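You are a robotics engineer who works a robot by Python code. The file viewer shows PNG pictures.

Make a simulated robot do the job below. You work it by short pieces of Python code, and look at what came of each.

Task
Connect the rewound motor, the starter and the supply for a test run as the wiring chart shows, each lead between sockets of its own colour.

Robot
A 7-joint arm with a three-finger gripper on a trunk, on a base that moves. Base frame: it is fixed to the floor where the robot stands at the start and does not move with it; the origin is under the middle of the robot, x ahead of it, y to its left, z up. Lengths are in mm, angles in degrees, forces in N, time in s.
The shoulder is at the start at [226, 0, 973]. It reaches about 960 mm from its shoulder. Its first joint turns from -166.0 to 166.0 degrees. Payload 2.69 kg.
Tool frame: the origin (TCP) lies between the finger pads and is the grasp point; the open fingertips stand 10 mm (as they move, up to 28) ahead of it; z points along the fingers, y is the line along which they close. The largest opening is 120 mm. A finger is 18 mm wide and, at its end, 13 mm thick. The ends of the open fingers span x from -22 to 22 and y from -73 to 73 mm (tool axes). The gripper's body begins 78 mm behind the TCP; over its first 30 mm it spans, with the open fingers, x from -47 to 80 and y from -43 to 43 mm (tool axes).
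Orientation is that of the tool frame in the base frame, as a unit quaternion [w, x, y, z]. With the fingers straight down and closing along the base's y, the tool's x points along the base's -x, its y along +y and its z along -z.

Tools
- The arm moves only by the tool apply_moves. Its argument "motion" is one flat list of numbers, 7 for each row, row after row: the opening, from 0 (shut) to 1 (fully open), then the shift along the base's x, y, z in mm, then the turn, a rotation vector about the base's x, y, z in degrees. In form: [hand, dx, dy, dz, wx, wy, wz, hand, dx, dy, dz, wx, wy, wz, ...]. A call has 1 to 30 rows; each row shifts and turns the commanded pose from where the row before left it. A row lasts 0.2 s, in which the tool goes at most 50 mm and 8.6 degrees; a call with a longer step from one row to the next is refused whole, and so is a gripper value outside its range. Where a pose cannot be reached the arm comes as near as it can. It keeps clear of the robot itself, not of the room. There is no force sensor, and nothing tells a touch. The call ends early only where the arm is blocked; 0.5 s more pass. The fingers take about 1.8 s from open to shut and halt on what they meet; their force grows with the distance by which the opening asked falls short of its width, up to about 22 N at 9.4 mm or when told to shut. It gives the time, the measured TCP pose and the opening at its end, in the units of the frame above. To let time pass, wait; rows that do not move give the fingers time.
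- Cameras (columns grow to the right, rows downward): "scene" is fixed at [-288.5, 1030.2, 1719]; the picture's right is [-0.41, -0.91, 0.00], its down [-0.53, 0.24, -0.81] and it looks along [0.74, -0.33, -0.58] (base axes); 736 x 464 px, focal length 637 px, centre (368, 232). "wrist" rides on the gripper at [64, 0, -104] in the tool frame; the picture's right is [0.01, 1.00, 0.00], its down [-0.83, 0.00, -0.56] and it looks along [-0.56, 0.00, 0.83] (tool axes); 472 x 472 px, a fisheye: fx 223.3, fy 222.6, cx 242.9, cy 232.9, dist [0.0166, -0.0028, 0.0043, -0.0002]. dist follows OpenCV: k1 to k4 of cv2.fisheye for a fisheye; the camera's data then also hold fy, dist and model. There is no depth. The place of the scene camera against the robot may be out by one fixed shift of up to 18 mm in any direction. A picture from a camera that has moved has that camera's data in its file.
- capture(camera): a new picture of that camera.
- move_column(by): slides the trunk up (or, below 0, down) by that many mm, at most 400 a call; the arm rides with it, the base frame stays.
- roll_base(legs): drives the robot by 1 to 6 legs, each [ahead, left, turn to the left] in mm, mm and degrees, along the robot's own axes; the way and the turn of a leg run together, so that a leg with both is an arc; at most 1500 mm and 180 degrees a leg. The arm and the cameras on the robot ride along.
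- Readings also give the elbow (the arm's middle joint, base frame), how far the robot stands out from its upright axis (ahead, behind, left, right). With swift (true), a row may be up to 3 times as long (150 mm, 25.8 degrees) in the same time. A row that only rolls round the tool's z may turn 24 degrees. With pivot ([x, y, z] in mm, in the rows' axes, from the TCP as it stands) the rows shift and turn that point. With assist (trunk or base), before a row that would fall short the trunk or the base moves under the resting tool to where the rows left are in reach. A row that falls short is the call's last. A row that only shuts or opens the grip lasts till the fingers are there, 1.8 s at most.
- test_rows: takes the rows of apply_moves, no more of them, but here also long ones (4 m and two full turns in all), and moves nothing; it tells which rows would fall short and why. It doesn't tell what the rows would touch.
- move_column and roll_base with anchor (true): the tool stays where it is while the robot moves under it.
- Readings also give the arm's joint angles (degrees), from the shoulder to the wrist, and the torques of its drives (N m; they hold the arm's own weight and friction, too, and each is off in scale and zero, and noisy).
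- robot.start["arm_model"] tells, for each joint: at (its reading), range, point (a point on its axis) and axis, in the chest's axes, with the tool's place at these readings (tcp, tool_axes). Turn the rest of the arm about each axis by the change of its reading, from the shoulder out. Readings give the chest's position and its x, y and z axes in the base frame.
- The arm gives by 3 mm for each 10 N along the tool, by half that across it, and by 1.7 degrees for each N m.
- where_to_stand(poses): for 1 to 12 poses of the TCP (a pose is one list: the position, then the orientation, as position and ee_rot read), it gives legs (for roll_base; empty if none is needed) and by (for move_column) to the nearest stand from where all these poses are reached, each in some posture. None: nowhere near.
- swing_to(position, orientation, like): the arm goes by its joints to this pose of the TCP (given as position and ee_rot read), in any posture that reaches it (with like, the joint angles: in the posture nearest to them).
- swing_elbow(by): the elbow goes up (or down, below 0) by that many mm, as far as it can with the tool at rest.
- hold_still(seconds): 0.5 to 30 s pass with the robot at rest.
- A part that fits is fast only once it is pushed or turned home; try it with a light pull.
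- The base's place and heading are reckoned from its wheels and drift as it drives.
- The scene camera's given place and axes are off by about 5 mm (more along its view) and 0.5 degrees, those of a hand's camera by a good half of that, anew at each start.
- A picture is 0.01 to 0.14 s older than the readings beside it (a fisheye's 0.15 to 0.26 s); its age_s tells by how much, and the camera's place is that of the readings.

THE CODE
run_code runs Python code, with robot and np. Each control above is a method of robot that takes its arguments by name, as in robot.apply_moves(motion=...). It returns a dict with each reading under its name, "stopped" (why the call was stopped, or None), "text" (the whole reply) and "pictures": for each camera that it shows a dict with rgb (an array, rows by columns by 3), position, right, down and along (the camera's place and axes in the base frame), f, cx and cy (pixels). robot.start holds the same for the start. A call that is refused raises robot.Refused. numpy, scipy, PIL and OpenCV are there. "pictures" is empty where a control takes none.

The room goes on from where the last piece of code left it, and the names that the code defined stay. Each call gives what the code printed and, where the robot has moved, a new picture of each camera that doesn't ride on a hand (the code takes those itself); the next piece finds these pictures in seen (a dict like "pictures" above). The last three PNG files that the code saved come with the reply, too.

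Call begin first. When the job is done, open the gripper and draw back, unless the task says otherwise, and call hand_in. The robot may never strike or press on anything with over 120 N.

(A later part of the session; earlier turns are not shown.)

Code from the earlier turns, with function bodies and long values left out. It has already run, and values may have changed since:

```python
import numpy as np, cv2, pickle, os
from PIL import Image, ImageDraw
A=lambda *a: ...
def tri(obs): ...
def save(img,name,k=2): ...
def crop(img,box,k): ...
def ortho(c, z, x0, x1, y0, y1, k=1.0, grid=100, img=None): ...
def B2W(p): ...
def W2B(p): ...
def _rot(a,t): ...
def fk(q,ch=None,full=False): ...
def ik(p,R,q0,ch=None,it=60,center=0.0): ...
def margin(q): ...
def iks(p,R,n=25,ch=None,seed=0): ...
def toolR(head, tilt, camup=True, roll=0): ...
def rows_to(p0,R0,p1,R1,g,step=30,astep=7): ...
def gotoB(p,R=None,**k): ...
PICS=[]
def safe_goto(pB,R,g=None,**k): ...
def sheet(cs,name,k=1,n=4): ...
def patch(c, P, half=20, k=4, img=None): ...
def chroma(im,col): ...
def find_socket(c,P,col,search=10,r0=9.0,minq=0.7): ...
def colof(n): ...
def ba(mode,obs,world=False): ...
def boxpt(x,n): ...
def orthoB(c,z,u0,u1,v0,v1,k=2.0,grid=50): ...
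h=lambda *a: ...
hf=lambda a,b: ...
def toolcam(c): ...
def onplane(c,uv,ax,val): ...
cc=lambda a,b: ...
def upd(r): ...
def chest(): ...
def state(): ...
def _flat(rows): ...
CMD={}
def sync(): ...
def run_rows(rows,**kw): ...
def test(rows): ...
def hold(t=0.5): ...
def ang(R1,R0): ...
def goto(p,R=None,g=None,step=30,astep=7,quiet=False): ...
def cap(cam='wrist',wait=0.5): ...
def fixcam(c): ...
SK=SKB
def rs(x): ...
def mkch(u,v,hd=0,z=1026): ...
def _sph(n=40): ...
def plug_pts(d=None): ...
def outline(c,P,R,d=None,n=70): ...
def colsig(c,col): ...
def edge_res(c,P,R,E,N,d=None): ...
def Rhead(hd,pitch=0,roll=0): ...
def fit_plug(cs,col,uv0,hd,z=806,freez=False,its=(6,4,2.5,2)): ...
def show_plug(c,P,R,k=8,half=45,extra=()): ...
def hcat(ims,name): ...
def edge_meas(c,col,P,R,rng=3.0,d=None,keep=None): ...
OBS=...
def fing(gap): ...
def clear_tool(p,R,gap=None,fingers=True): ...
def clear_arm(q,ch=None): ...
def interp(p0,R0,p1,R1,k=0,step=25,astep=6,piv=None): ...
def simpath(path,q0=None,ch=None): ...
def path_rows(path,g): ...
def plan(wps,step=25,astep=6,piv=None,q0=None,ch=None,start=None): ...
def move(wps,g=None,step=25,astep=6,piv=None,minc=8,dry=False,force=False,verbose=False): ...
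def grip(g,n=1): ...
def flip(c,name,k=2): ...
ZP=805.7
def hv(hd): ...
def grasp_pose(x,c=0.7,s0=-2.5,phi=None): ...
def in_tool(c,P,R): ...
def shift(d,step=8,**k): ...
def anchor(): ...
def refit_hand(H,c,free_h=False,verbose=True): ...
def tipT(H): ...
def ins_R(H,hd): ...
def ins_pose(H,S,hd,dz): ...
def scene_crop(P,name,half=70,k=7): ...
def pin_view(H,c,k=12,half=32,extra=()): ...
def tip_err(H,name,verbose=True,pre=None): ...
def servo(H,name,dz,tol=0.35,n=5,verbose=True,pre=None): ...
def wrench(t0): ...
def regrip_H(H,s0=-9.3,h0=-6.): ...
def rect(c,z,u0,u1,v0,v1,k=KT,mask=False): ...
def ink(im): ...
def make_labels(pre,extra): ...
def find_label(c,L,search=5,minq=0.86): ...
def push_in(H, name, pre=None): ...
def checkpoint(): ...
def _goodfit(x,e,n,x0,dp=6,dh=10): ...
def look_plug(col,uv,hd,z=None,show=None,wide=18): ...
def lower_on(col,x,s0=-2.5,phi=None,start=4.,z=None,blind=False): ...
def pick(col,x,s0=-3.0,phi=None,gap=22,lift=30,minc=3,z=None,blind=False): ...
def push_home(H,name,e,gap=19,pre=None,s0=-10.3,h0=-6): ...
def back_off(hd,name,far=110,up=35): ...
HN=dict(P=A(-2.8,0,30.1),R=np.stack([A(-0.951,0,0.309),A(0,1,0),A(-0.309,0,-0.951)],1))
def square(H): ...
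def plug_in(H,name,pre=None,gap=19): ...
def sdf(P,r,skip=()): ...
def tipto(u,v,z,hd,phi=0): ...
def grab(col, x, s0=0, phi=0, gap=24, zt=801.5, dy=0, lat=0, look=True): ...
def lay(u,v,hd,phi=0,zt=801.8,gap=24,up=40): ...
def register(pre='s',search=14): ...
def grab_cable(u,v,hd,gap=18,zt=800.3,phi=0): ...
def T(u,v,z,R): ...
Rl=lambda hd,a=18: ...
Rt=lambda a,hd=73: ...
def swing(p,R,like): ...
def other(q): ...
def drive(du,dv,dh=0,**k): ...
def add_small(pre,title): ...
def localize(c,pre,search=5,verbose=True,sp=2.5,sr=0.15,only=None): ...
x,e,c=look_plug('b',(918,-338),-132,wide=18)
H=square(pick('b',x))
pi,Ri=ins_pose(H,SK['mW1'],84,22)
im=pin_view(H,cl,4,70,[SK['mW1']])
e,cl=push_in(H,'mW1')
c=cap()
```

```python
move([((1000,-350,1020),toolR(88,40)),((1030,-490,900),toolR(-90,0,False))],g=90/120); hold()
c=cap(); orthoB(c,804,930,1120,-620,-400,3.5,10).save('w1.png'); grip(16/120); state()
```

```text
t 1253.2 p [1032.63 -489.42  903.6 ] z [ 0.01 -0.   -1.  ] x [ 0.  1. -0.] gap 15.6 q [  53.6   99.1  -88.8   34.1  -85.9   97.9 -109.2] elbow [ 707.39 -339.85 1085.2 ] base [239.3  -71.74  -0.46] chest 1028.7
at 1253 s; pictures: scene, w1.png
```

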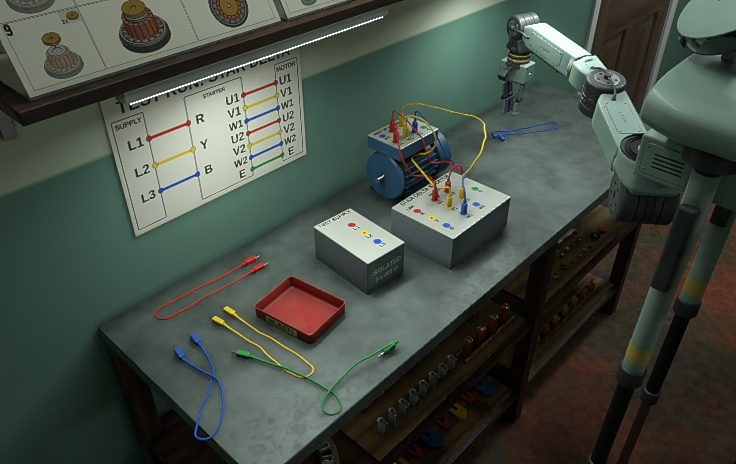

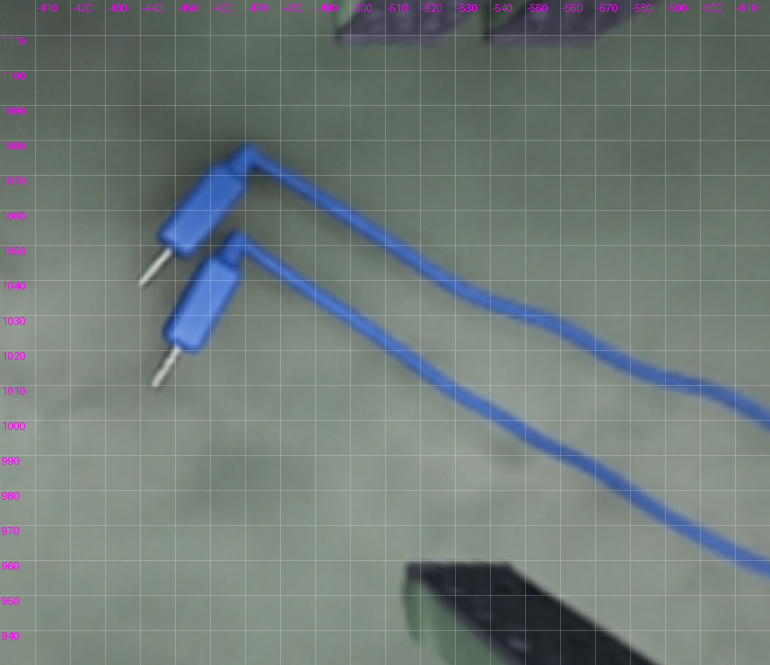

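```python
move([tipto(1000,-500,870,-200),tipto(1016,-519,850,57)],g=15/120)
grab_cable(1015.5,-519.5,57,gap=15)
move([tipto(980,-515,804,35),tipto(860,-470,803.5,0)],step=10,minc=0); grip(18/120); shift((0,0,45))
move([((900,-470,905),toolR(-10,10,False))],g=40/120); c=cap(); orthoB(c,805,820,1020,-560,-380,3,20).save('w1.png'); state()
```

```text
goto off by [ 1.16 -0.16  4.44] 0.12 
  cable grasp F -0.3 gap 2.8
  plan {'err': np.float64(0.0), 'margin': 24, 'arm': (111, 'wall'), 'tool': (2, 'bench'), 'q': array([ 66.57,  95.65, -94.07,  52.27, -83.04,  90.24, 130.31]), 'k': 0}
  plan {'err': np.float64(22.6), 'margin': 0, 'arm': (148, 'wall'), 'tool': (5, 'bench'), 'q': array([  88.3 ,  109.51, -104.57,   89.99,  -69.89,   76.27,  172.  ]), 'k': 0}
  test: would fall short: row 17 (row 17: the arm would meet the robot's body; short by 6.0 mm and 2.0 degrees; another posture of the arm reaches the last pose; with assist the robot looks for a place from which the rows are in reach)
Traceback (most recent call last):
  File "code111", line 4, in <module>
    move([tipto(980,-515,804,35),tipto(860,-470,803.5,0)],step=10,minc=0); grip(18/120); shift((0,0,45))
    ~~~~^^^^^^^^^^^^^^^^^^^^^^^^^^^^^^^^^^^^^^^^^^^^^^^^^^^^^^^^^^^^^^^^^
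RuntimeError: move not made
at 1268 s; pictures: scene
```

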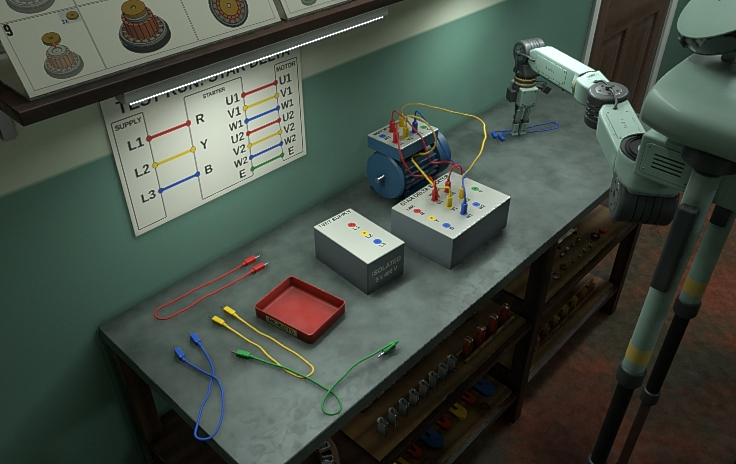

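```python
move([tipto(960,-530,804,50),tipto(880,-570,803.5,45)],step=10,minc=0); grip(18/120); shift((0,0,45))
move([((925,-530,905),toolR(45,10,False))],g=40/120); c=cap(); orthoB(c,805,840,1080,-620,-420,2.6,20).save('w1.png'); state()
```

```text
t 1274.9 p [ 922.94 -531.25  903.3 ] z [ 0.12  0.12 -0.99] x [-0.7  -0.7  -0.17] gap 40.6 q [ 79.8  99.5 -88.1  61.6 -73.9  91.6 117.8] elbow [ 566.35 -415.87 1091.2 ] base [239.3  -71.74  -0.46] chest 1032.2
at 1275 s; pictures: scene, w1.png
```

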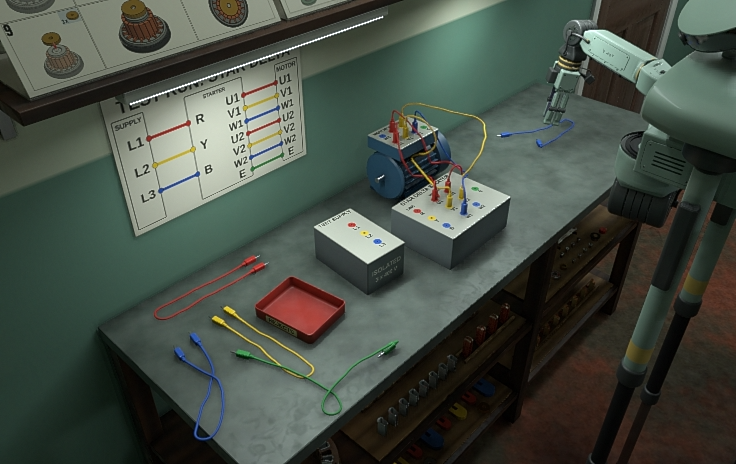

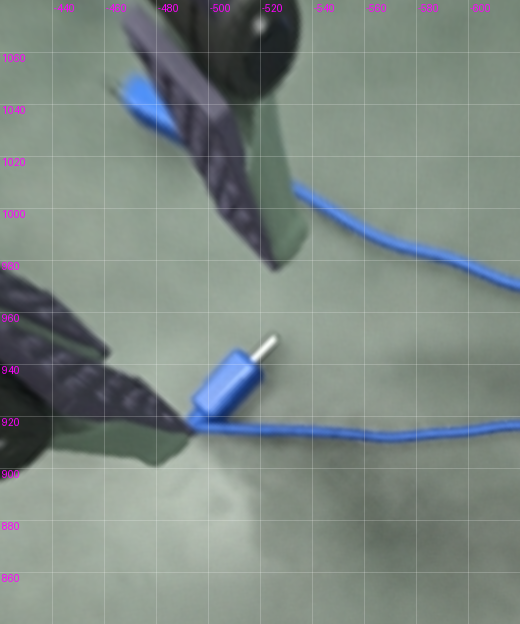

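```python
x=A(1038,-478,ZP,58); grip(22/120); move([grasp_pose(x,50)]); x,e,c=look_plug('b',x[:2],x[3],wide=14)
H=square(pick('b',x)); pi,Ri=ins_pose(H,SK['sW2'],85,22)
move([((940,-440,960),toolR(120,10,False)),((810,-330,1000),toolR(-110,0,False))],step=20,astep=5); im0=scene_crop(A(900,-400,880),None,70,4)
move([(pi-hv(85)*140+A(-10,0,30),Ri),(pi-hv(85)*40,Ri)],step=20,astep=5)
e,cl=tip_err(H,'sW2'); hcat([im0,crop(cl['rgb'][::-1,::-1].copy(),(60,100,420,400),1.5),scene_crop(A(860,-60,930),None,70,4)],'w1.png'); state(); os.remove('pick.png')
```

```text
plug [1035.74 -482.17  805.7    60.65] 0.29 [55]
  plug [1035.22 -482.47  805.7    60.86] 0.25 [54]
  touch [(0.0, 2.9)] clear 0.12 tip z 800.7 plug in tool [-2.4  -0.58 30.01] yaw -0.6
refit ds,dy,dyaw [ 0.08 -0.05  0.59] rms 0.82 54 P [-2.48 -0.05 30.04] axis [-0.95  0.01  0.31]
  loc sy t6 t7 d [-2.02  0.06 -1.18 -0.05  0.02  0.13] sd [0.72 0.44 0.61] chi 0.41
  tip-socket [ -6.11 -38.85  20.92] tau [-0.23 14.09  6.92  2.96  1.81 -0.88 -0.01]
t 1301.9 p [794.78 -65.82 949.5 ] z [ 0.09  0.95 -0.31] x [0.03 0.31 0.95] gap 12.1 q [ 96.9  63.7 -77.9 128.9 -45.2  71.7 -54.9] elbow [ 462.52 -399.6   878.2 ] base [239.3  -71.74  -0.46] chest 1029.3
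at 1302 s; pictures: scene, w1.png
```

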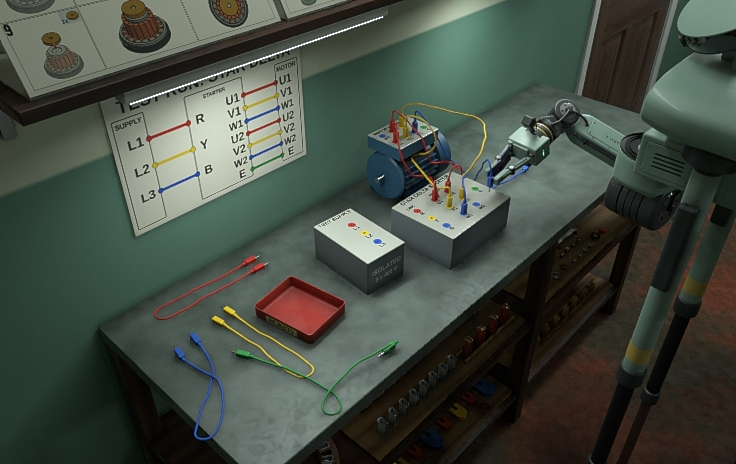

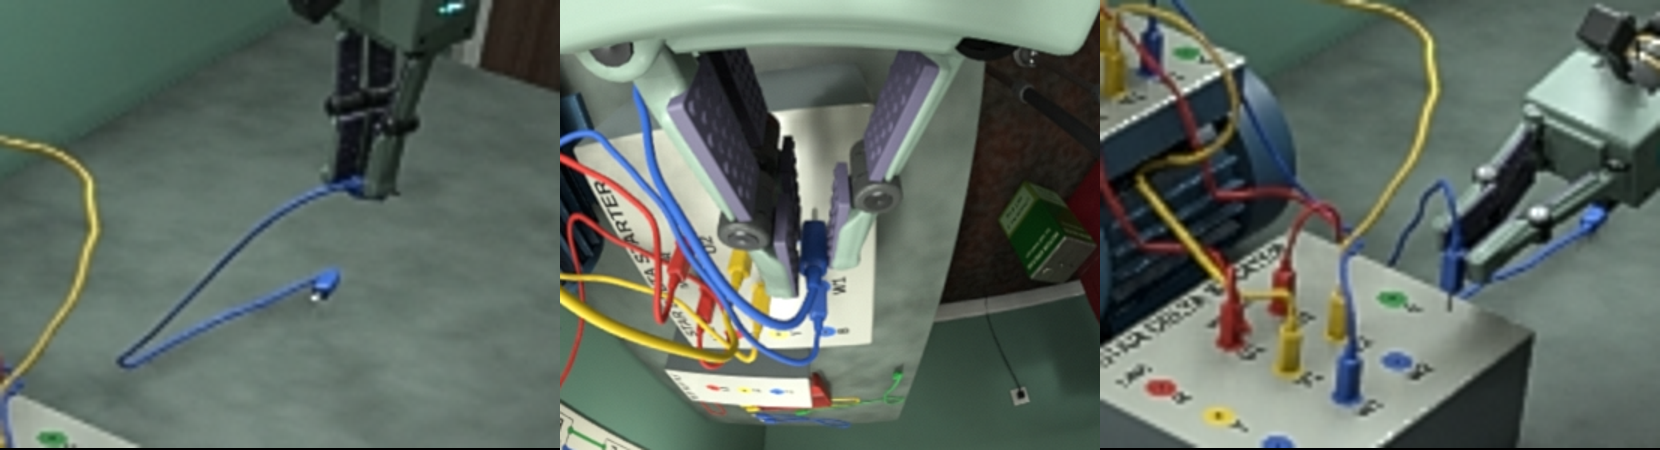

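```python
shift(A(0,0,18)-e,step=8); plug_in(H,'sW2'); o=OBS.pop('plug_sW2')
move([(CMD['p']-hv(85)*35+A(0,0,8),None),((760,-150,975),toolR(92,65))],minc=-2,step=15); OBS['plug_sW2']=o
hcat([Image.open('home.png').copy(),scene_crop(A(860,-60,920),None,80,2.8)],'home.png')
move([((780,-290,1000),toolR(90,15)),((850,-360,950),toolR(-60,0,False))],g=90/120); hold()
c=cap(); orthoB(c,805,740,1020,-480,-100,2.0,50).save('w1.png')
```

```text
over sW2 [-0.31 -0.04  3.85] marks 6 sd [0.47 0.3  0.39]
  in: room 9.5 last [-12.16   0.06  -0.1   -8.51   9.55   5.  ] entry [-2.16  0.41 -0.   -1.92  1.79  4.  ]
  home: gap 12.0 from -8.4 travel,F [[0.2, 6.0], [0.1, 11.0], [-2.9, 8.1], [-4.6, 10.6], [-4.7, 15.8], [-4.6, 22.4]] => depth 13.0 finger over panel 3.0 pull -9.2 moved 0.22
at 1342 s; pictures: scene, home.png, w1.png
```

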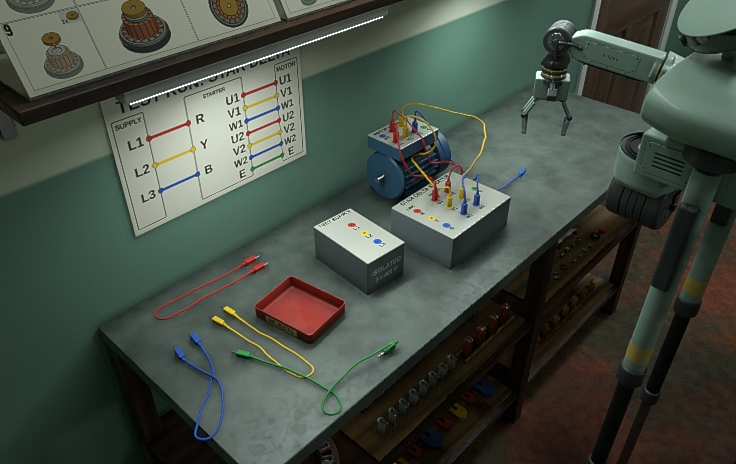

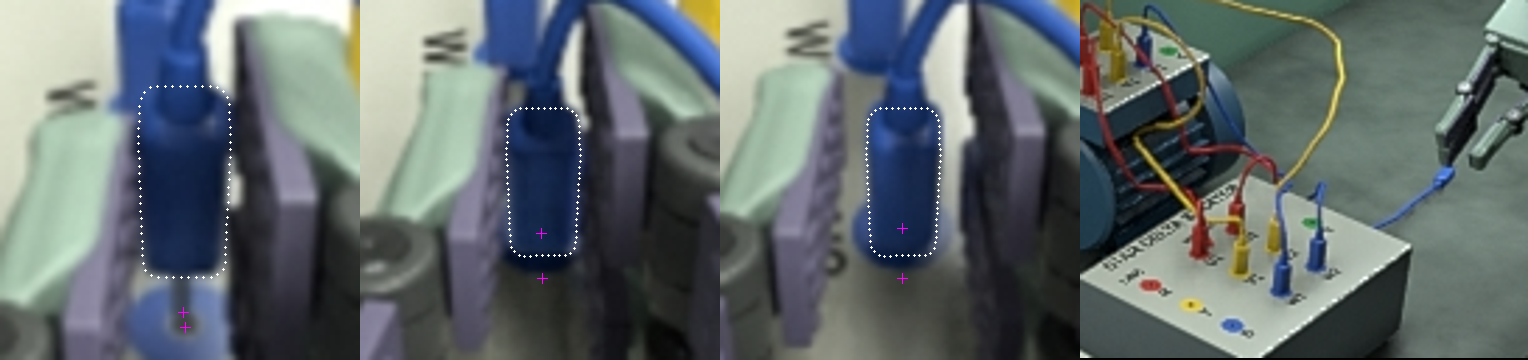

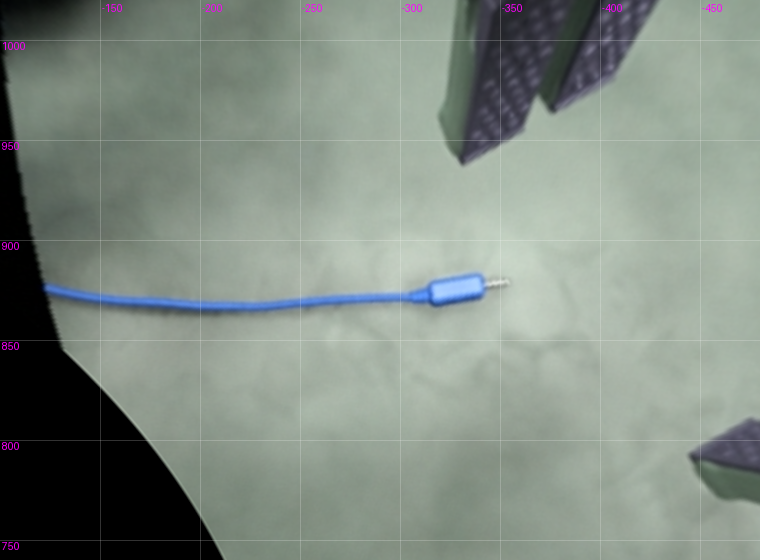

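```python
x,e,n=fit_plug([c],'b',(875,-327),-83,ZP); print(x,e,n); grip(22/120)
for b in [(240,300,0),(270,400,0),(270,400,25),(290,450,15)]:
    ch=mkch(*b); p0=A(b[0]+480,min(b[1],260),1030); R0=toolR(105,0,False); q0,e0=ik(p0,R0,A(60,105,-70,120,-70,100,120),ch,center=0.3)
    for hd in(-80,-65,-50):
        pi,Ri=ins_pose(HN,SK['mW2'],hd,25)
        path,info=plan([((930,230,1040),toolR(hd,55)),(pi-hv(hd)*80+A(0,0,15),Ri),(pi,Ri),(pi-A(0,0,35),Ri)],q0=q0,ch=ch,start=(p0,R0))
        print(b,hd,[float(s['err']) for s in info],[s['margin'] for s in info],info[3]['q'].round(),min(s['arm'] for s in info),info[2]['tool'],info[3]['tool'])
```

```text
[ 875.02 -328.    805.7   -80.35] 0.21901757761395071 [55]
(240, 300, 0) -80 [60.0, 54.2, 0.0, 0.0] [0, 0, 3, 8] [  43.  114. -110.   86. -128.  107.  114.] (77, 'lamp') (11, 'plug_mU1') (2, 'mbox')
(240, 300, 0) -65 [0.0, 0.0, 0.0, 0.0] [0, 1, 6, 11] [  55.  112. -101.  101. -138.  100.  109.] (103, 'lamp') (9, 'plug_mU1') (2, 'mbox')
(240, 300, 0) -50 [0.0, 0.0, 0.0, 0.0] [4, 5, 12, 16] [  66.  107.  -94.  111. -147.   90.  101.] (131, 'lamp') (6, 'plug_mU1') (-2, 'plug_mU1')
(270, 400, 0) -80 [7.2, 0.0, 0.0, 0.0] [0, 0, 6, 11] [  57.  112. -106.   90. -135.  101.  110.] (71, 'lamp') (11, 'plug_mU1') (2, 'mbox')
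(270, 400, 0) -65 [0.0, 0.0, 0.0, 0.0] [3, 4, 10, 14] [  68.  109.  -98.  103. -144.   92.  103.] (98, 'lamp') (9, 'plug_mU1') (2, 'mbox')
(270, 400, 0) -50 [0.0, 0.0, 0.0, 0.0] [9, 10, 17, 13] [  80.  103.  -91.  111. -151.   80.   93.] (120, 'shelf') (6, 'plug_mU1') (-2, 'plug_mU1')
(270, 400, 25) -80 [0.0, 0.0, 0.0, 0.0] [4, 5, 10, 14] [  83.  109. -107.   77. -139.   90.  101.] (71, 'lamp') (11, 'plug_mU1') (2, 'mbox')
(270, 400, 25) -65 [0.0, 0.0, 0.0, 0.0] [9, 10, 14, 17] [  96.  106.  -99.   90. -147.   80.   96.] (98, 'lamp') (9, 'plug_mU1') (2, 'mbox')
(270, 400, 25) -50 [0.0, 0.0, 0.0, 0.0] [13, 17, 15, 12] [ 106.   99.  -91.   97. -152.   67.   84.] (120, 'shelf') (6, 'plug_mU1') (-2, 'plug_mU1')
(290, 450, 15) -80 [0.0, 0.0, 0.0, 0.0] [4, 5, 10, 14] [  80.  109. -104.   84. -141.   91.  102.] (67, 'lamp') (11, 'plug_mU1') (2, 'mbox')
(290, 450, 15) -65 [0.0, 0.0, 0.0, 0.0] [9, 10, 15, 16] [  92.  106.  -97.   96. -148.   80.   96.] (93, 'lamp') (9, 'plug_mU1') (2, 'mbox')
(290, 450, 15) -50 [0.0, 0.0, 0.0, 0.0] [14, 17, 15, 11] [ 102.   98.  -89.  102. -153.   66.   82.] (107, 'shelf') (6, 'plug_mU1') (-2, 'plug_mU1')
at 1343 s; pictures: scene
```

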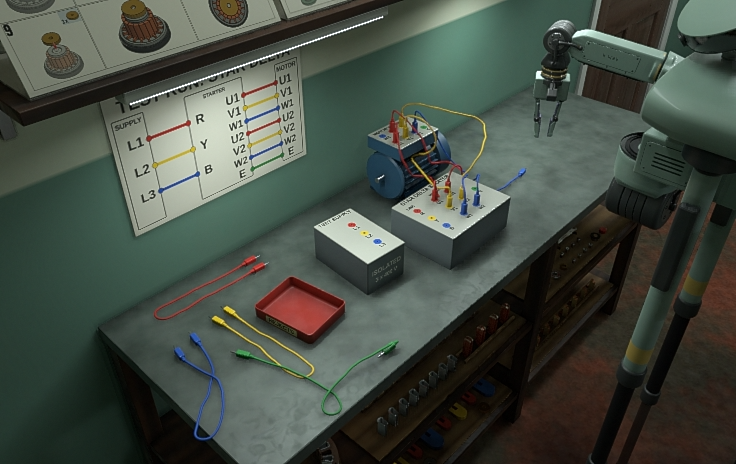

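```python
move([grasp_pose(x,50)]); H=square(pick('b',x)); os.remove('pick.png')
move([((820,-280,960),toolR(-90,10,False)),((745,-140,1040),toolR(-110,0,False))],step=20,astep=5); im0=scene_crop(A(800,-30,930),None,70,4)
drive(0,330); drive(35,140,anchor=True); state()
move([((770,210,1040),toolR(-190,0,False)),((800,220,1030),toolR(-250,0,False))],step=20,astep=5)
c=cap(); cl=localize(c,'s',search=16,sp=10); flip(c,'w1.png',1.5); state()
```

```text
plug [ 876.07 -328.28  805.7   -80.13] 0.37 [54]
  touch [(0.62, 1.4), (0.21, 5.6)] clear 0.09 tip z 800.3 plug in tool [-2.81  0.06 29.96] yaw -0.1
refit ds,dy,dyaw [ 0.54 -0.2   0.17] rms 0.96 54 P [-3.33 -0.2  30.12] axis [-0.95  0.    0.3 ]
t 1366.0 p [ 740.74  184.66 1039.1 ] z [ 0.  0. -1.] x [0.34 0.94 0.  ] gap 12.0 q [102.2  99.1 -51.9 124.1 -58.7 114.4 -38.3] elbow [ 449.63   42.55 1109.6 ] base [273.04 393.65  -0.46] chest 1029.5
  loc sB sR sY sw1 sb sr sy t0 line d [-2.23  3.02 -0.2   0.02 -0.06  0.5 ] sd [0.43 0.36 0.42] chi 0.33
t 1373.3 p [ 800.05  220.15 1030.4 ] z [-0.  0. -1.] x [ 0.35 -0.94 -0.  ] gap 12.4 q [ 97.1 111.2 -61.4 120.6 -56.6 101.7 101.8] elbow [ 488.02   60.29 1174.8 ] base [273.04 393.65  -0.46] chest 1028.0
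at 1373 s; pictures: scene, w1.png
```

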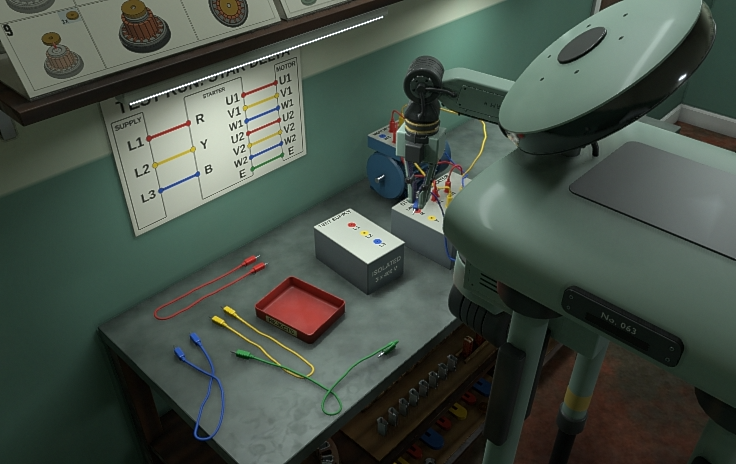

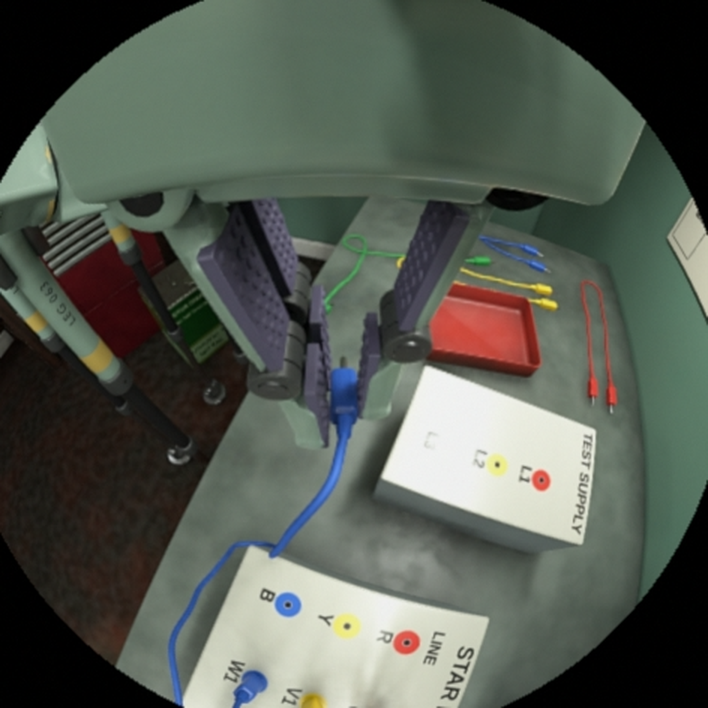

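```python
register(search=16); im0=pin_view(H,PICS[-1],6,36)
move([((800,170,1090),toolR(-70,35)),((850,150,1120),toolR(-70,62))],step=15,astep=4); c=cap(); state()
hcat([im0,pin_view(H,c,6,36),crop(c['rgb'][::-1,::-1].copy(),(20,90,452,440),1.5)],'w1.png')
```

```text
loc sB sR sY sw1 sb sr sy t0 line d [-2.22  2.99 -0.22  0.02 -0.06  0.52] sd [0.42 0.35 0.42] chi 0.34
  plan {'err': np.float64(0.0), 'margin': 5, 'arm': (85, 'shelf'), 'tool': (76, 'shelf'), 'q': array([101.49, 119.43, -53.28, 128.97, -78.65, 105.77, 103.29]), 'k': 0}
  plan {'err': np.float64(0.0), 'margin': 1, 'arm': (115, 'shelf'), 'tool': (103, 'lamp'), 'q': array([  92.67,  123.42,  -61.98,  133.31, -105.  ,  111.01,  108.44]), 'k': 0}
  test: would fall short: row 10, 11, 12, 13, 14, 15, 16 (row 10: the arm would meet the robot's body; short by 9.0 mm and 4.0 degrees; another posture of the arm reaches the last pose; with assist the robot looks for a place from which the rows are in reach)
Traceback (most recent call last):
  File "code117", line 3, in <module>
    move([((800,170,1090),toolR(-70,35)),((850,150,1120),toolR(-70,62))],step=15,astep=4); c=cap(); state()
    ~~~~^^^^^^^^^^^^^^^^^^^^^^^^^^^^^^^^^^^^^^^^^^^^^^^^^^^^^^^^^^^^^^^^^^^^^^^^^^^^^^^^^
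RuntimeError: move not made
at 1374 s; pictures: scene
```

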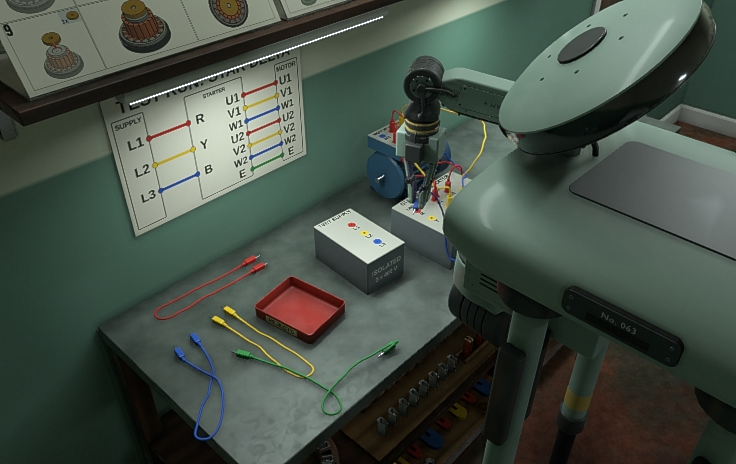

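```python
pi,Ri=ins_pose(H,SK['mW2'],-68,25)
for w in [[((830,150,1070),toolR(-50,30)),((920,130,1085),toolR(-50,62))],[((840,120,1060),toolR(-40,25)),((930,120,1070),toolR(-45,65))]]:
    move(w+[(pi-hv(-68)*90+A(0,0,15),Ri),(pi,Ri),(pi-A(0,0,34),Ri)],dry=True)
```

```text
plan {'err': np.float64(0.0), 'margin': 12, 'arm': (88, 'shelf'), 'tool': (78, 'shelf'), 'q': array([102.79, 111.39, -55.42, 126.61, -81.76,  97.73,  79.5 ]), 'k': 0}
  plan {'err': np.float64(0.0), 'margin': 12, 'arm': (120, 'shelf'), 'tool': (98, 'lamp'), 'q': array([  93.56,  111.01,  -66.83,  133.41, -121.15,   94.59,   91.12]), 'k': 0}
  plan {'err': np.float64(0.0), 'margin': 8, 'arm': (114, 'lamp'), 'tool': (80, 'plug_mU1'), 'q': array([  63.31,  115.47,  -93.01,  110.3 , -134.28,  107.01,  108.04]), 'k': 0}
  plan {'err': np.float64(0.0), 'margin': 9, 'arm': (130, 'lamp'), 'tool': (13, 'plug_mU1'), 'q': array([  66.03,  112.42,  -96.83,  100.48, -139.82,   95.56,  102.59]), 'k': 0}
  plan {'err': np.float64(0.0), 'margin': 13, 'arm': (132, 'wall'), 'tool': (4, 'mbox'), 'q': array([  65.37,  110.33,  -99.98,  101.45, -142.01,   95.46,  105.72]), 'k': 0}
  test: every row is in reach
  plan {'err': np.float64(0.0), 'margin': 13, 'arm': (87, 'shelf'), 'tool': (77, 'shelf'), 'q': array([103.66, 107.72, -58.12, 120.73, -80.32,  95.27,  62.63]), 'k': 0}
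  plan {'err': np.float64(0.0), 'margin': 11, 'arm': (116, 'shelf'), 'tool': (106, 'shelf'), 'q': array([  95.65,  106.22,  -69.37,  135.54, -129.03,   89.47,   87.37]), 'k': 0}
  plan {'err': np.float64(0.0), 'margin': 8, 'arm': (125, 'lamp'), 'tool': (80, 'plug_mU1'), 'q': array([  63.34,  114.95,  -92.63,  110.3 , -134.76,  107.39,  107.65]), 'k': 0}
  plan {'err': np.float64(0.0), 'margin': 9, 'arm': (130, 'lamp'), 'tool': (13, 'plug_mU1'), 'q': array([  66.03,  112.38,  -96.8 ,  100.48, -139.85,   95.58,  102.56]), 'k': 0}
  plan {'err': np.float64(0.0), 'margin': 13, 'arm': (132, 'wall'), 'tool': (4, 'mbox'), 'q': array([  65.37,  110.32,  -99.97,  101.45, -142.02,   95.46,  105.71]), 'k': 0}
  test: every row is in reach
at 1374 s; pictures: scene
```

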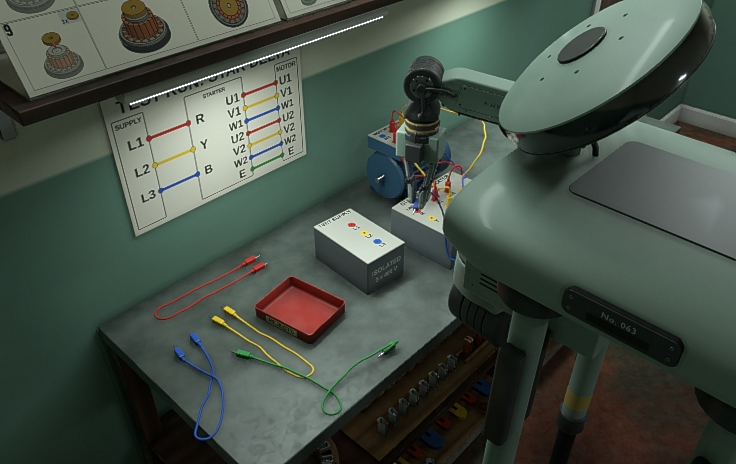

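```python
im0=pin_view(H,PICS[-1],6,36)
move([((830,150,1070),toolR(-50,30)),((920,130,1085),toolR(-50,62))],step=15,astep=4); c=cap(); state()
hcat([im0,pin_view(H,c,6,36),crop(c['rgb'][::-1,::-1].copy(),(20,90,452,440),1.7)],'w1.png')
```

```text
t 1379.2 p [ 919.6   130.25 1084.1 ] z [ 0.57 -0.67 -0.47] x [ 0.3  -0.36  0.88] gap 12.1 q [  94.1  110.5  -67.   134.1 -121.7   94.1   91.5] elbow [ 505.23   55.73 1166.  ] base [269.28 391.88   0.06] chest 1031.1
at 1379 s; pictures: scene, w1.png
```

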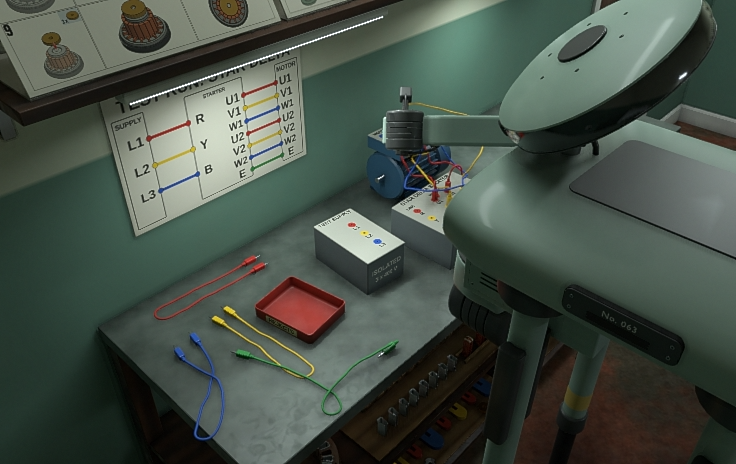

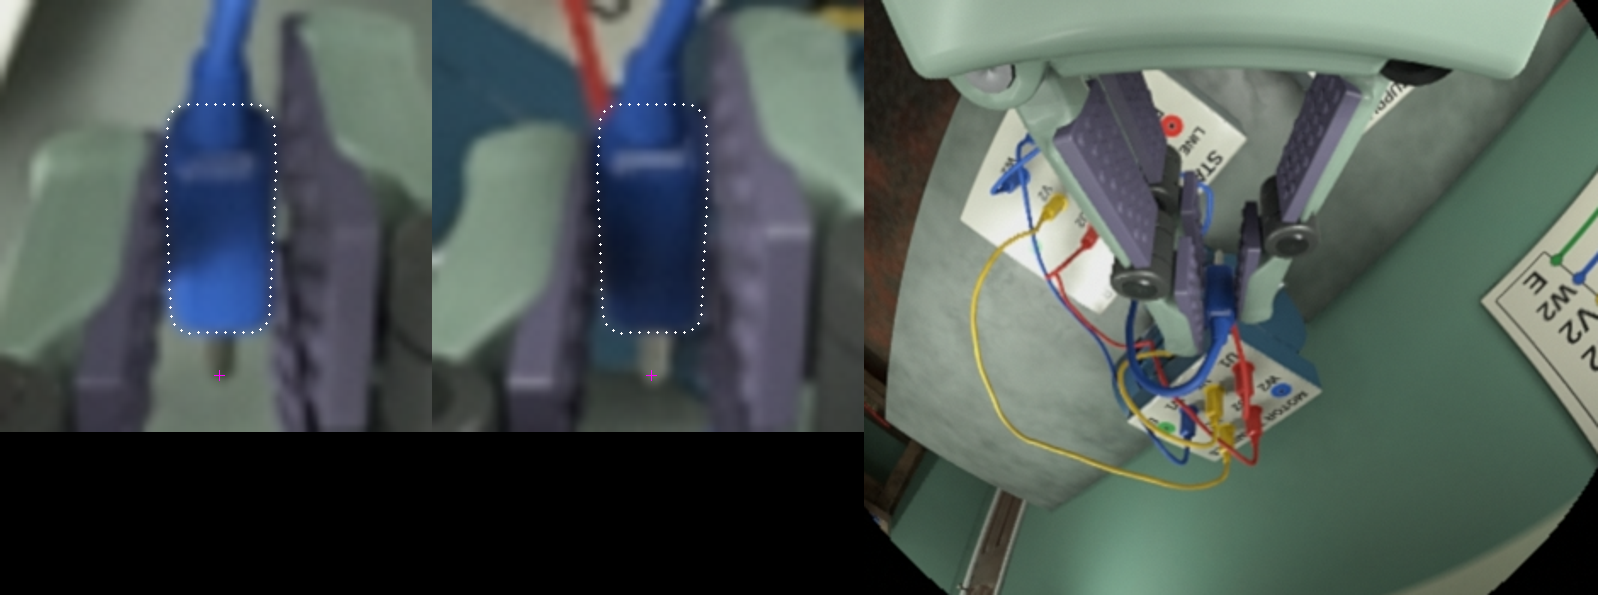

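```python
s=open('lib.py').read()
import re
for nm in ('move','plan','push_in','make_labels','find_label','clear_tool','clear_arm','grasp_pose','toolR'):
    ms=[m.start() for m in re.finditer(r'^def '+nm+r'\(',s,flags=re.M)]
    if not ms: print('no',nm); continue
    a=ms[-1]; m=re.search(r'\n(?=\S)',s[a:]); print(s[a:a+m.start()])
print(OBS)
c=cap(); Image.fromarray(c['rgb']).resize((944,944),Image.BICUBIC).save('w.png'); scene_crop(A(950,100,950),'s.png',130,4); state()
```

```text
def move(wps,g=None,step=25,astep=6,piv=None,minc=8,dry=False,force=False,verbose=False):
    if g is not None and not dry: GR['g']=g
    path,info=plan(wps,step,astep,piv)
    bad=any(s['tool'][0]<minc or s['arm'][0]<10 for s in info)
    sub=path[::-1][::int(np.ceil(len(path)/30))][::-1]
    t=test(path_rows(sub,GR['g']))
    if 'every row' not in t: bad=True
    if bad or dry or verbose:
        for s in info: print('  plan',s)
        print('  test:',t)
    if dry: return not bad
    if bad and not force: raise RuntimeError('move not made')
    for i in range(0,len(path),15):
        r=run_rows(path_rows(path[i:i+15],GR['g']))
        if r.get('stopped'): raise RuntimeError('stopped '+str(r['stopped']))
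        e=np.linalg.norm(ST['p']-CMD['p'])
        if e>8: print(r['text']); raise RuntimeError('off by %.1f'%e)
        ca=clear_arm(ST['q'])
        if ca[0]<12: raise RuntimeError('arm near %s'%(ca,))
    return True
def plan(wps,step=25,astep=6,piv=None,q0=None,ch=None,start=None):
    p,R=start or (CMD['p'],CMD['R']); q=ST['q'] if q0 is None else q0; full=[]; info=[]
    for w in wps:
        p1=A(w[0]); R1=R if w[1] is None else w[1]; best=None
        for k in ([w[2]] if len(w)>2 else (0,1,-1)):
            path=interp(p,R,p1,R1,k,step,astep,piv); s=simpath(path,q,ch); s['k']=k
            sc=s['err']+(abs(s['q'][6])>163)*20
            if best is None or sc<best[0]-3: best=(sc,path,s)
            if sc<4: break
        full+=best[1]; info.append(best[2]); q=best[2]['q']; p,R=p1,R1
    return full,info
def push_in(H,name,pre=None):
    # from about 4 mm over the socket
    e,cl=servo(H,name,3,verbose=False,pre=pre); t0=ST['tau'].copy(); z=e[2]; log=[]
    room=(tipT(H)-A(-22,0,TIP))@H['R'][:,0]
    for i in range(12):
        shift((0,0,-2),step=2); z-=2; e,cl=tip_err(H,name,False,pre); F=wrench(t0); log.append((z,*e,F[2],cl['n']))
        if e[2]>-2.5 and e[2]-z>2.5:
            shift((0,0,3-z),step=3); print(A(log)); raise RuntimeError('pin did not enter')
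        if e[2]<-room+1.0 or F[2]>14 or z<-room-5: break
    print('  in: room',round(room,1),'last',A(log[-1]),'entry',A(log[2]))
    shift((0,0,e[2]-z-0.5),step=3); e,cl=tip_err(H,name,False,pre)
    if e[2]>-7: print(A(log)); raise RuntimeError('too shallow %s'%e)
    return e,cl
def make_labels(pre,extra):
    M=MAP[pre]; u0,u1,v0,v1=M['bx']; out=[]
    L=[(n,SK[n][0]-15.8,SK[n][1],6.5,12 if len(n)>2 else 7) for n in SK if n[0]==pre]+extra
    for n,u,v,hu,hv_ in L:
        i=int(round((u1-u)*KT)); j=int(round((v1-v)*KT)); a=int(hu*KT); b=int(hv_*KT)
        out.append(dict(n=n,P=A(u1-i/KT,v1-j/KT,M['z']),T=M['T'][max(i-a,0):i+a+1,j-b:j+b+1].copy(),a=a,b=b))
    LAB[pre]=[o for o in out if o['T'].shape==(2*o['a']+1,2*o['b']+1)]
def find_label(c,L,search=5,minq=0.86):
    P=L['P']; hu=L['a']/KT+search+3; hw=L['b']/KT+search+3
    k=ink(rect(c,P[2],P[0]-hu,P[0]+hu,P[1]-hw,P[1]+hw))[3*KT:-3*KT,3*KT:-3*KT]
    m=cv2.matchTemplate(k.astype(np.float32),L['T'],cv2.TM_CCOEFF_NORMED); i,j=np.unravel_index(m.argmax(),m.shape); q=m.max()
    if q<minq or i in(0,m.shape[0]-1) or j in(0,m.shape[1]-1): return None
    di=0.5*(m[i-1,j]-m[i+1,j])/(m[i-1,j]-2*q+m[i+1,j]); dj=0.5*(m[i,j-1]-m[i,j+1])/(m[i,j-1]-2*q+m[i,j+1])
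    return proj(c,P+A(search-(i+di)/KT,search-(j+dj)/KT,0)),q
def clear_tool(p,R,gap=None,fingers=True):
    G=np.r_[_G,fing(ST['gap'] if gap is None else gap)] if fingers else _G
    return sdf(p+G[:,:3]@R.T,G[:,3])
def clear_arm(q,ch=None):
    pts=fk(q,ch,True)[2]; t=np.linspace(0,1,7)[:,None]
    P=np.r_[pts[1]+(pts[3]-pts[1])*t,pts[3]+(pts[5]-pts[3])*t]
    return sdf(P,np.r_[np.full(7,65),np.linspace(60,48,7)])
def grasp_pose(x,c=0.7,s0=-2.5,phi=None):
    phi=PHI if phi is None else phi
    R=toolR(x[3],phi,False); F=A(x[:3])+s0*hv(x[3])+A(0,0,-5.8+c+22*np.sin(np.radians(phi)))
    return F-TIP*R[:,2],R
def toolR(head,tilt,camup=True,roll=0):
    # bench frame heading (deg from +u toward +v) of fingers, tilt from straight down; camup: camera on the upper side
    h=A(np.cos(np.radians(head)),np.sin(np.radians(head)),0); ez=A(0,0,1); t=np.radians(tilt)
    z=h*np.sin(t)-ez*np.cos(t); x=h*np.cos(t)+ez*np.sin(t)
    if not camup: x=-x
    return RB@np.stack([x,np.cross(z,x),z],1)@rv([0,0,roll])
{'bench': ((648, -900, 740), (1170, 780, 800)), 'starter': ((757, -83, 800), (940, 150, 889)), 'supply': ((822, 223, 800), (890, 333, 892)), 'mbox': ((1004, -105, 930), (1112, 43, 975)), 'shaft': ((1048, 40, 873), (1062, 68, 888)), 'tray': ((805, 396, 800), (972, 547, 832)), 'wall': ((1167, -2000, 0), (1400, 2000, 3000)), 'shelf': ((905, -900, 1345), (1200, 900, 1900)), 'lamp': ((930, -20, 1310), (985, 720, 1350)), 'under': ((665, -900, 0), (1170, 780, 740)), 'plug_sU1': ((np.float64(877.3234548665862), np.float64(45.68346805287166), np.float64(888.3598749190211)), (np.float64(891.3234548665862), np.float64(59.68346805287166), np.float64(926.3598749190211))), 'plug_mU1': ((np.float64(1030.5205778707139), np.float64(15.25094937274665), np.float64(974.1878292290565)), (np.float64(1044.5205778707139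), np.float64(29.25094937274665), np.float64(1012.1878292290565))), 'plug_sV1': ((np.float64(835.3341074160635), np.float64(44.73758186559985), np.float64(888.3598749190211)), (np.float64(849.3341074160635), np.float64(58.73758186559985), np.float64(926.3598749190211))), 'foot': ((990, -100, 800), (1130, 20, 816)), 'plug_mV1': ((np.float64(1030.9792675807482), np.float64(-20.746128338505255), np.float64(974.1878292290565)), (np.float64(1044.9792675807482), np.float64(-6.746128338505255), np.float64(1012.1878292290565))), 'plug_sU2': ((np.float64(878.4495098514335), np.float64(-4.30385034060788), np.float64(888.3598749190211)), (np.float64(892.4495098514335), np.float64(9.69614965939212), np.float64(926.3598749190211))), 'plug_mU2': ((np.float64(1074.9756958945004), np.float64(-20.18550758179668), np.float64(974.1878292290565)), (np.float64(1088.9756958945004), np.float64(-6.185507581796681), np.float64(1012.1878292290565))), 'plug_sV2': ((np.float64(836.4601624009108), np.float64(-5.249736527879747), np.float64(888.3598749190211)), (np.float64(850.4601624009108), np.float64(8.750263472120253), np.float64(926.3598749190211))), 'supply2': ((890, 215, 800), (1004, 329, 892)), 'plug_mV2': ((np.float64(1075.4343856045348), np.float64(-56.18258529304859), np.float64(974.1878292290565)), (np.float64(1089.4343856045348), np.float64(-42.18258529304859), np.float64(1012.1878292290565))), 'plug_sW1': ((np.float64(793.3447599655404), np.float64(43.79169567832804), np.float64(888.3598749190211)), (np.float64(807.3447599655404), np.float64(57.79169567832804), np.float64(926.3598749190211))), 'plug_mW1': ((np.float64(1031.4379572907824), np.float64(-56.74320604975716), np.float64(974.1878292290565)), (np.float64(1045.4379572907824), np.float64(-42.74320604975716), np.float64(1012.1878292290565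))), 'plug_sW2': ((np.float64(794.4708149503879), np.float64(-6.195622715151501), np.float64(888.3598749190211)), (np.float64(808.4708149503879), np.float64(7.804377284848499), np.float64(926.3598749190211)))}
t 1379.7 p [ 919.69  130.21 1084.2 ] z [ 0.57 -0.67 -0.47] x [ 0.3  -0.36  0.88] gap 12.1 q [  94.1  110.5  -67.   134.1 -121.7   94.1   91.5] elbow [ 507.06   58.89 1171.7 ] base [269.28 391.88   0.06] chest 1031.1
at 1380 s; pictures: scene, w.png, s.png
```

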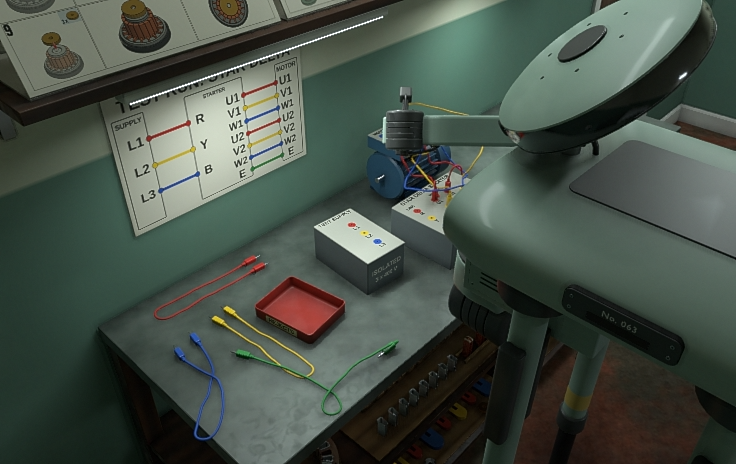

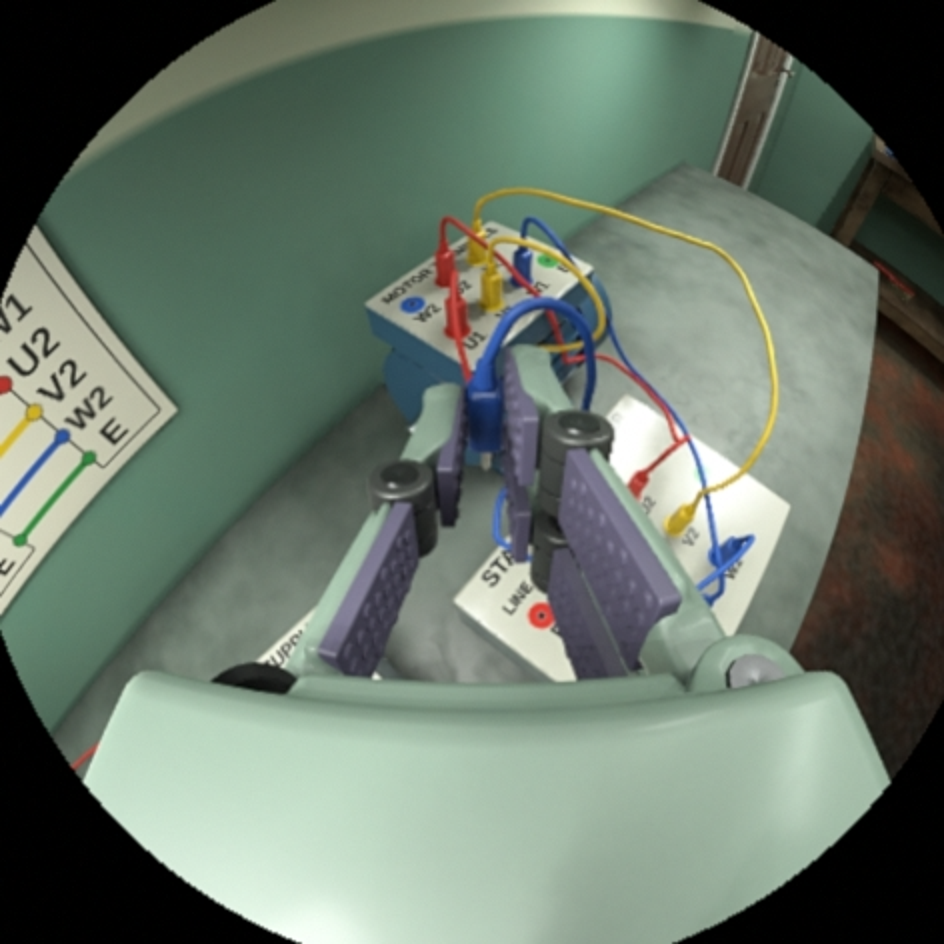

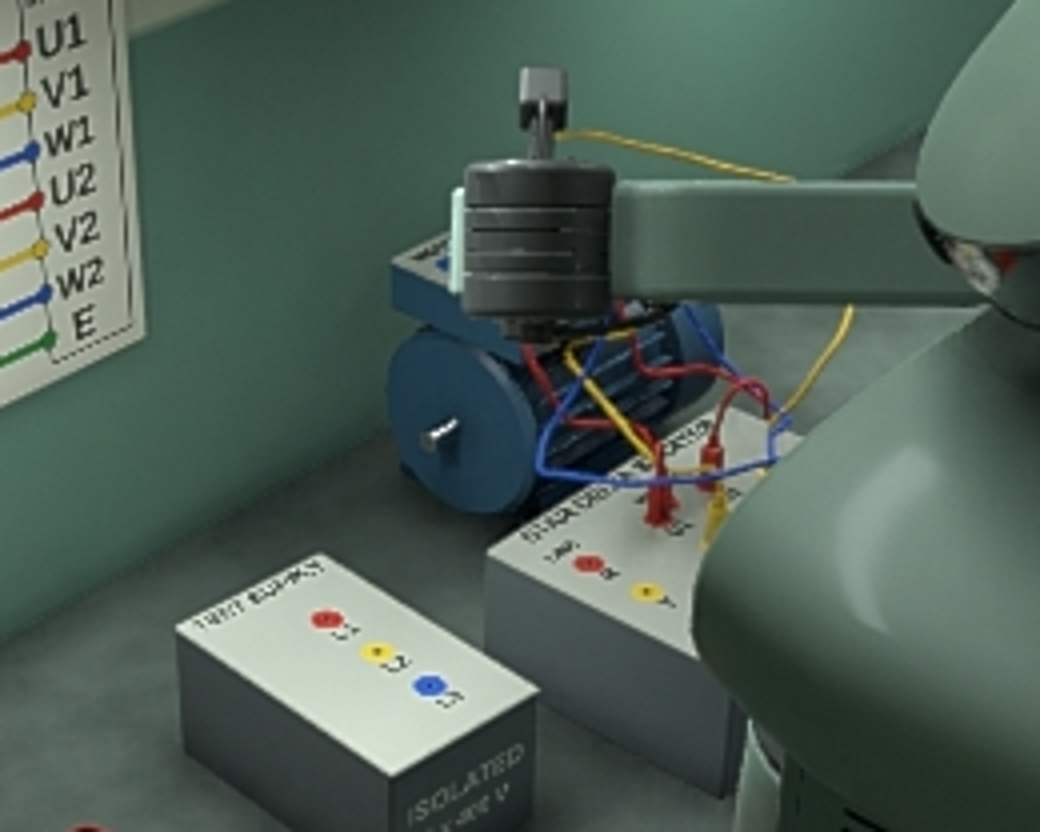

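```python
move([(pi-hv(-68)*90+A(0,0,15),Ri)],step=15,astep=4)
c=cap(); Image.fromarray(c['rgb']).resize((944,944),Image.BICUBIC).save('w.png'); scene_crop(A(980,80,970),'s.png',90,5); state(); print(tip_err(H,'mW2')[0])
```

```text
t 1382.4 p [1039.28  133.36 1053.9 ] z [ 0.36 -0.89 -0.3 ] x [ 0.1  -0.28  0.96] gap 12.1 q [  63.3  112.8  -91.5  110.5 -137.1  108.9  106.8] elbow [ 676.98  109.97 1169.4 ] base [269.28 391.88   0.06] chest 1030.9
  loc  d [0. 0. 0. 0. 0. 0.] sd [2.5 2.5 1.2] chi 0.0
  tip-socket [-31.46  84.74  40.17] tau [-0.21 20.59  8.01 -4.95 -1.96  0.37 -0.05]
[-31.46  84.74  40.17]
at 1383 s; pictures: scene, w.png, s.png
```

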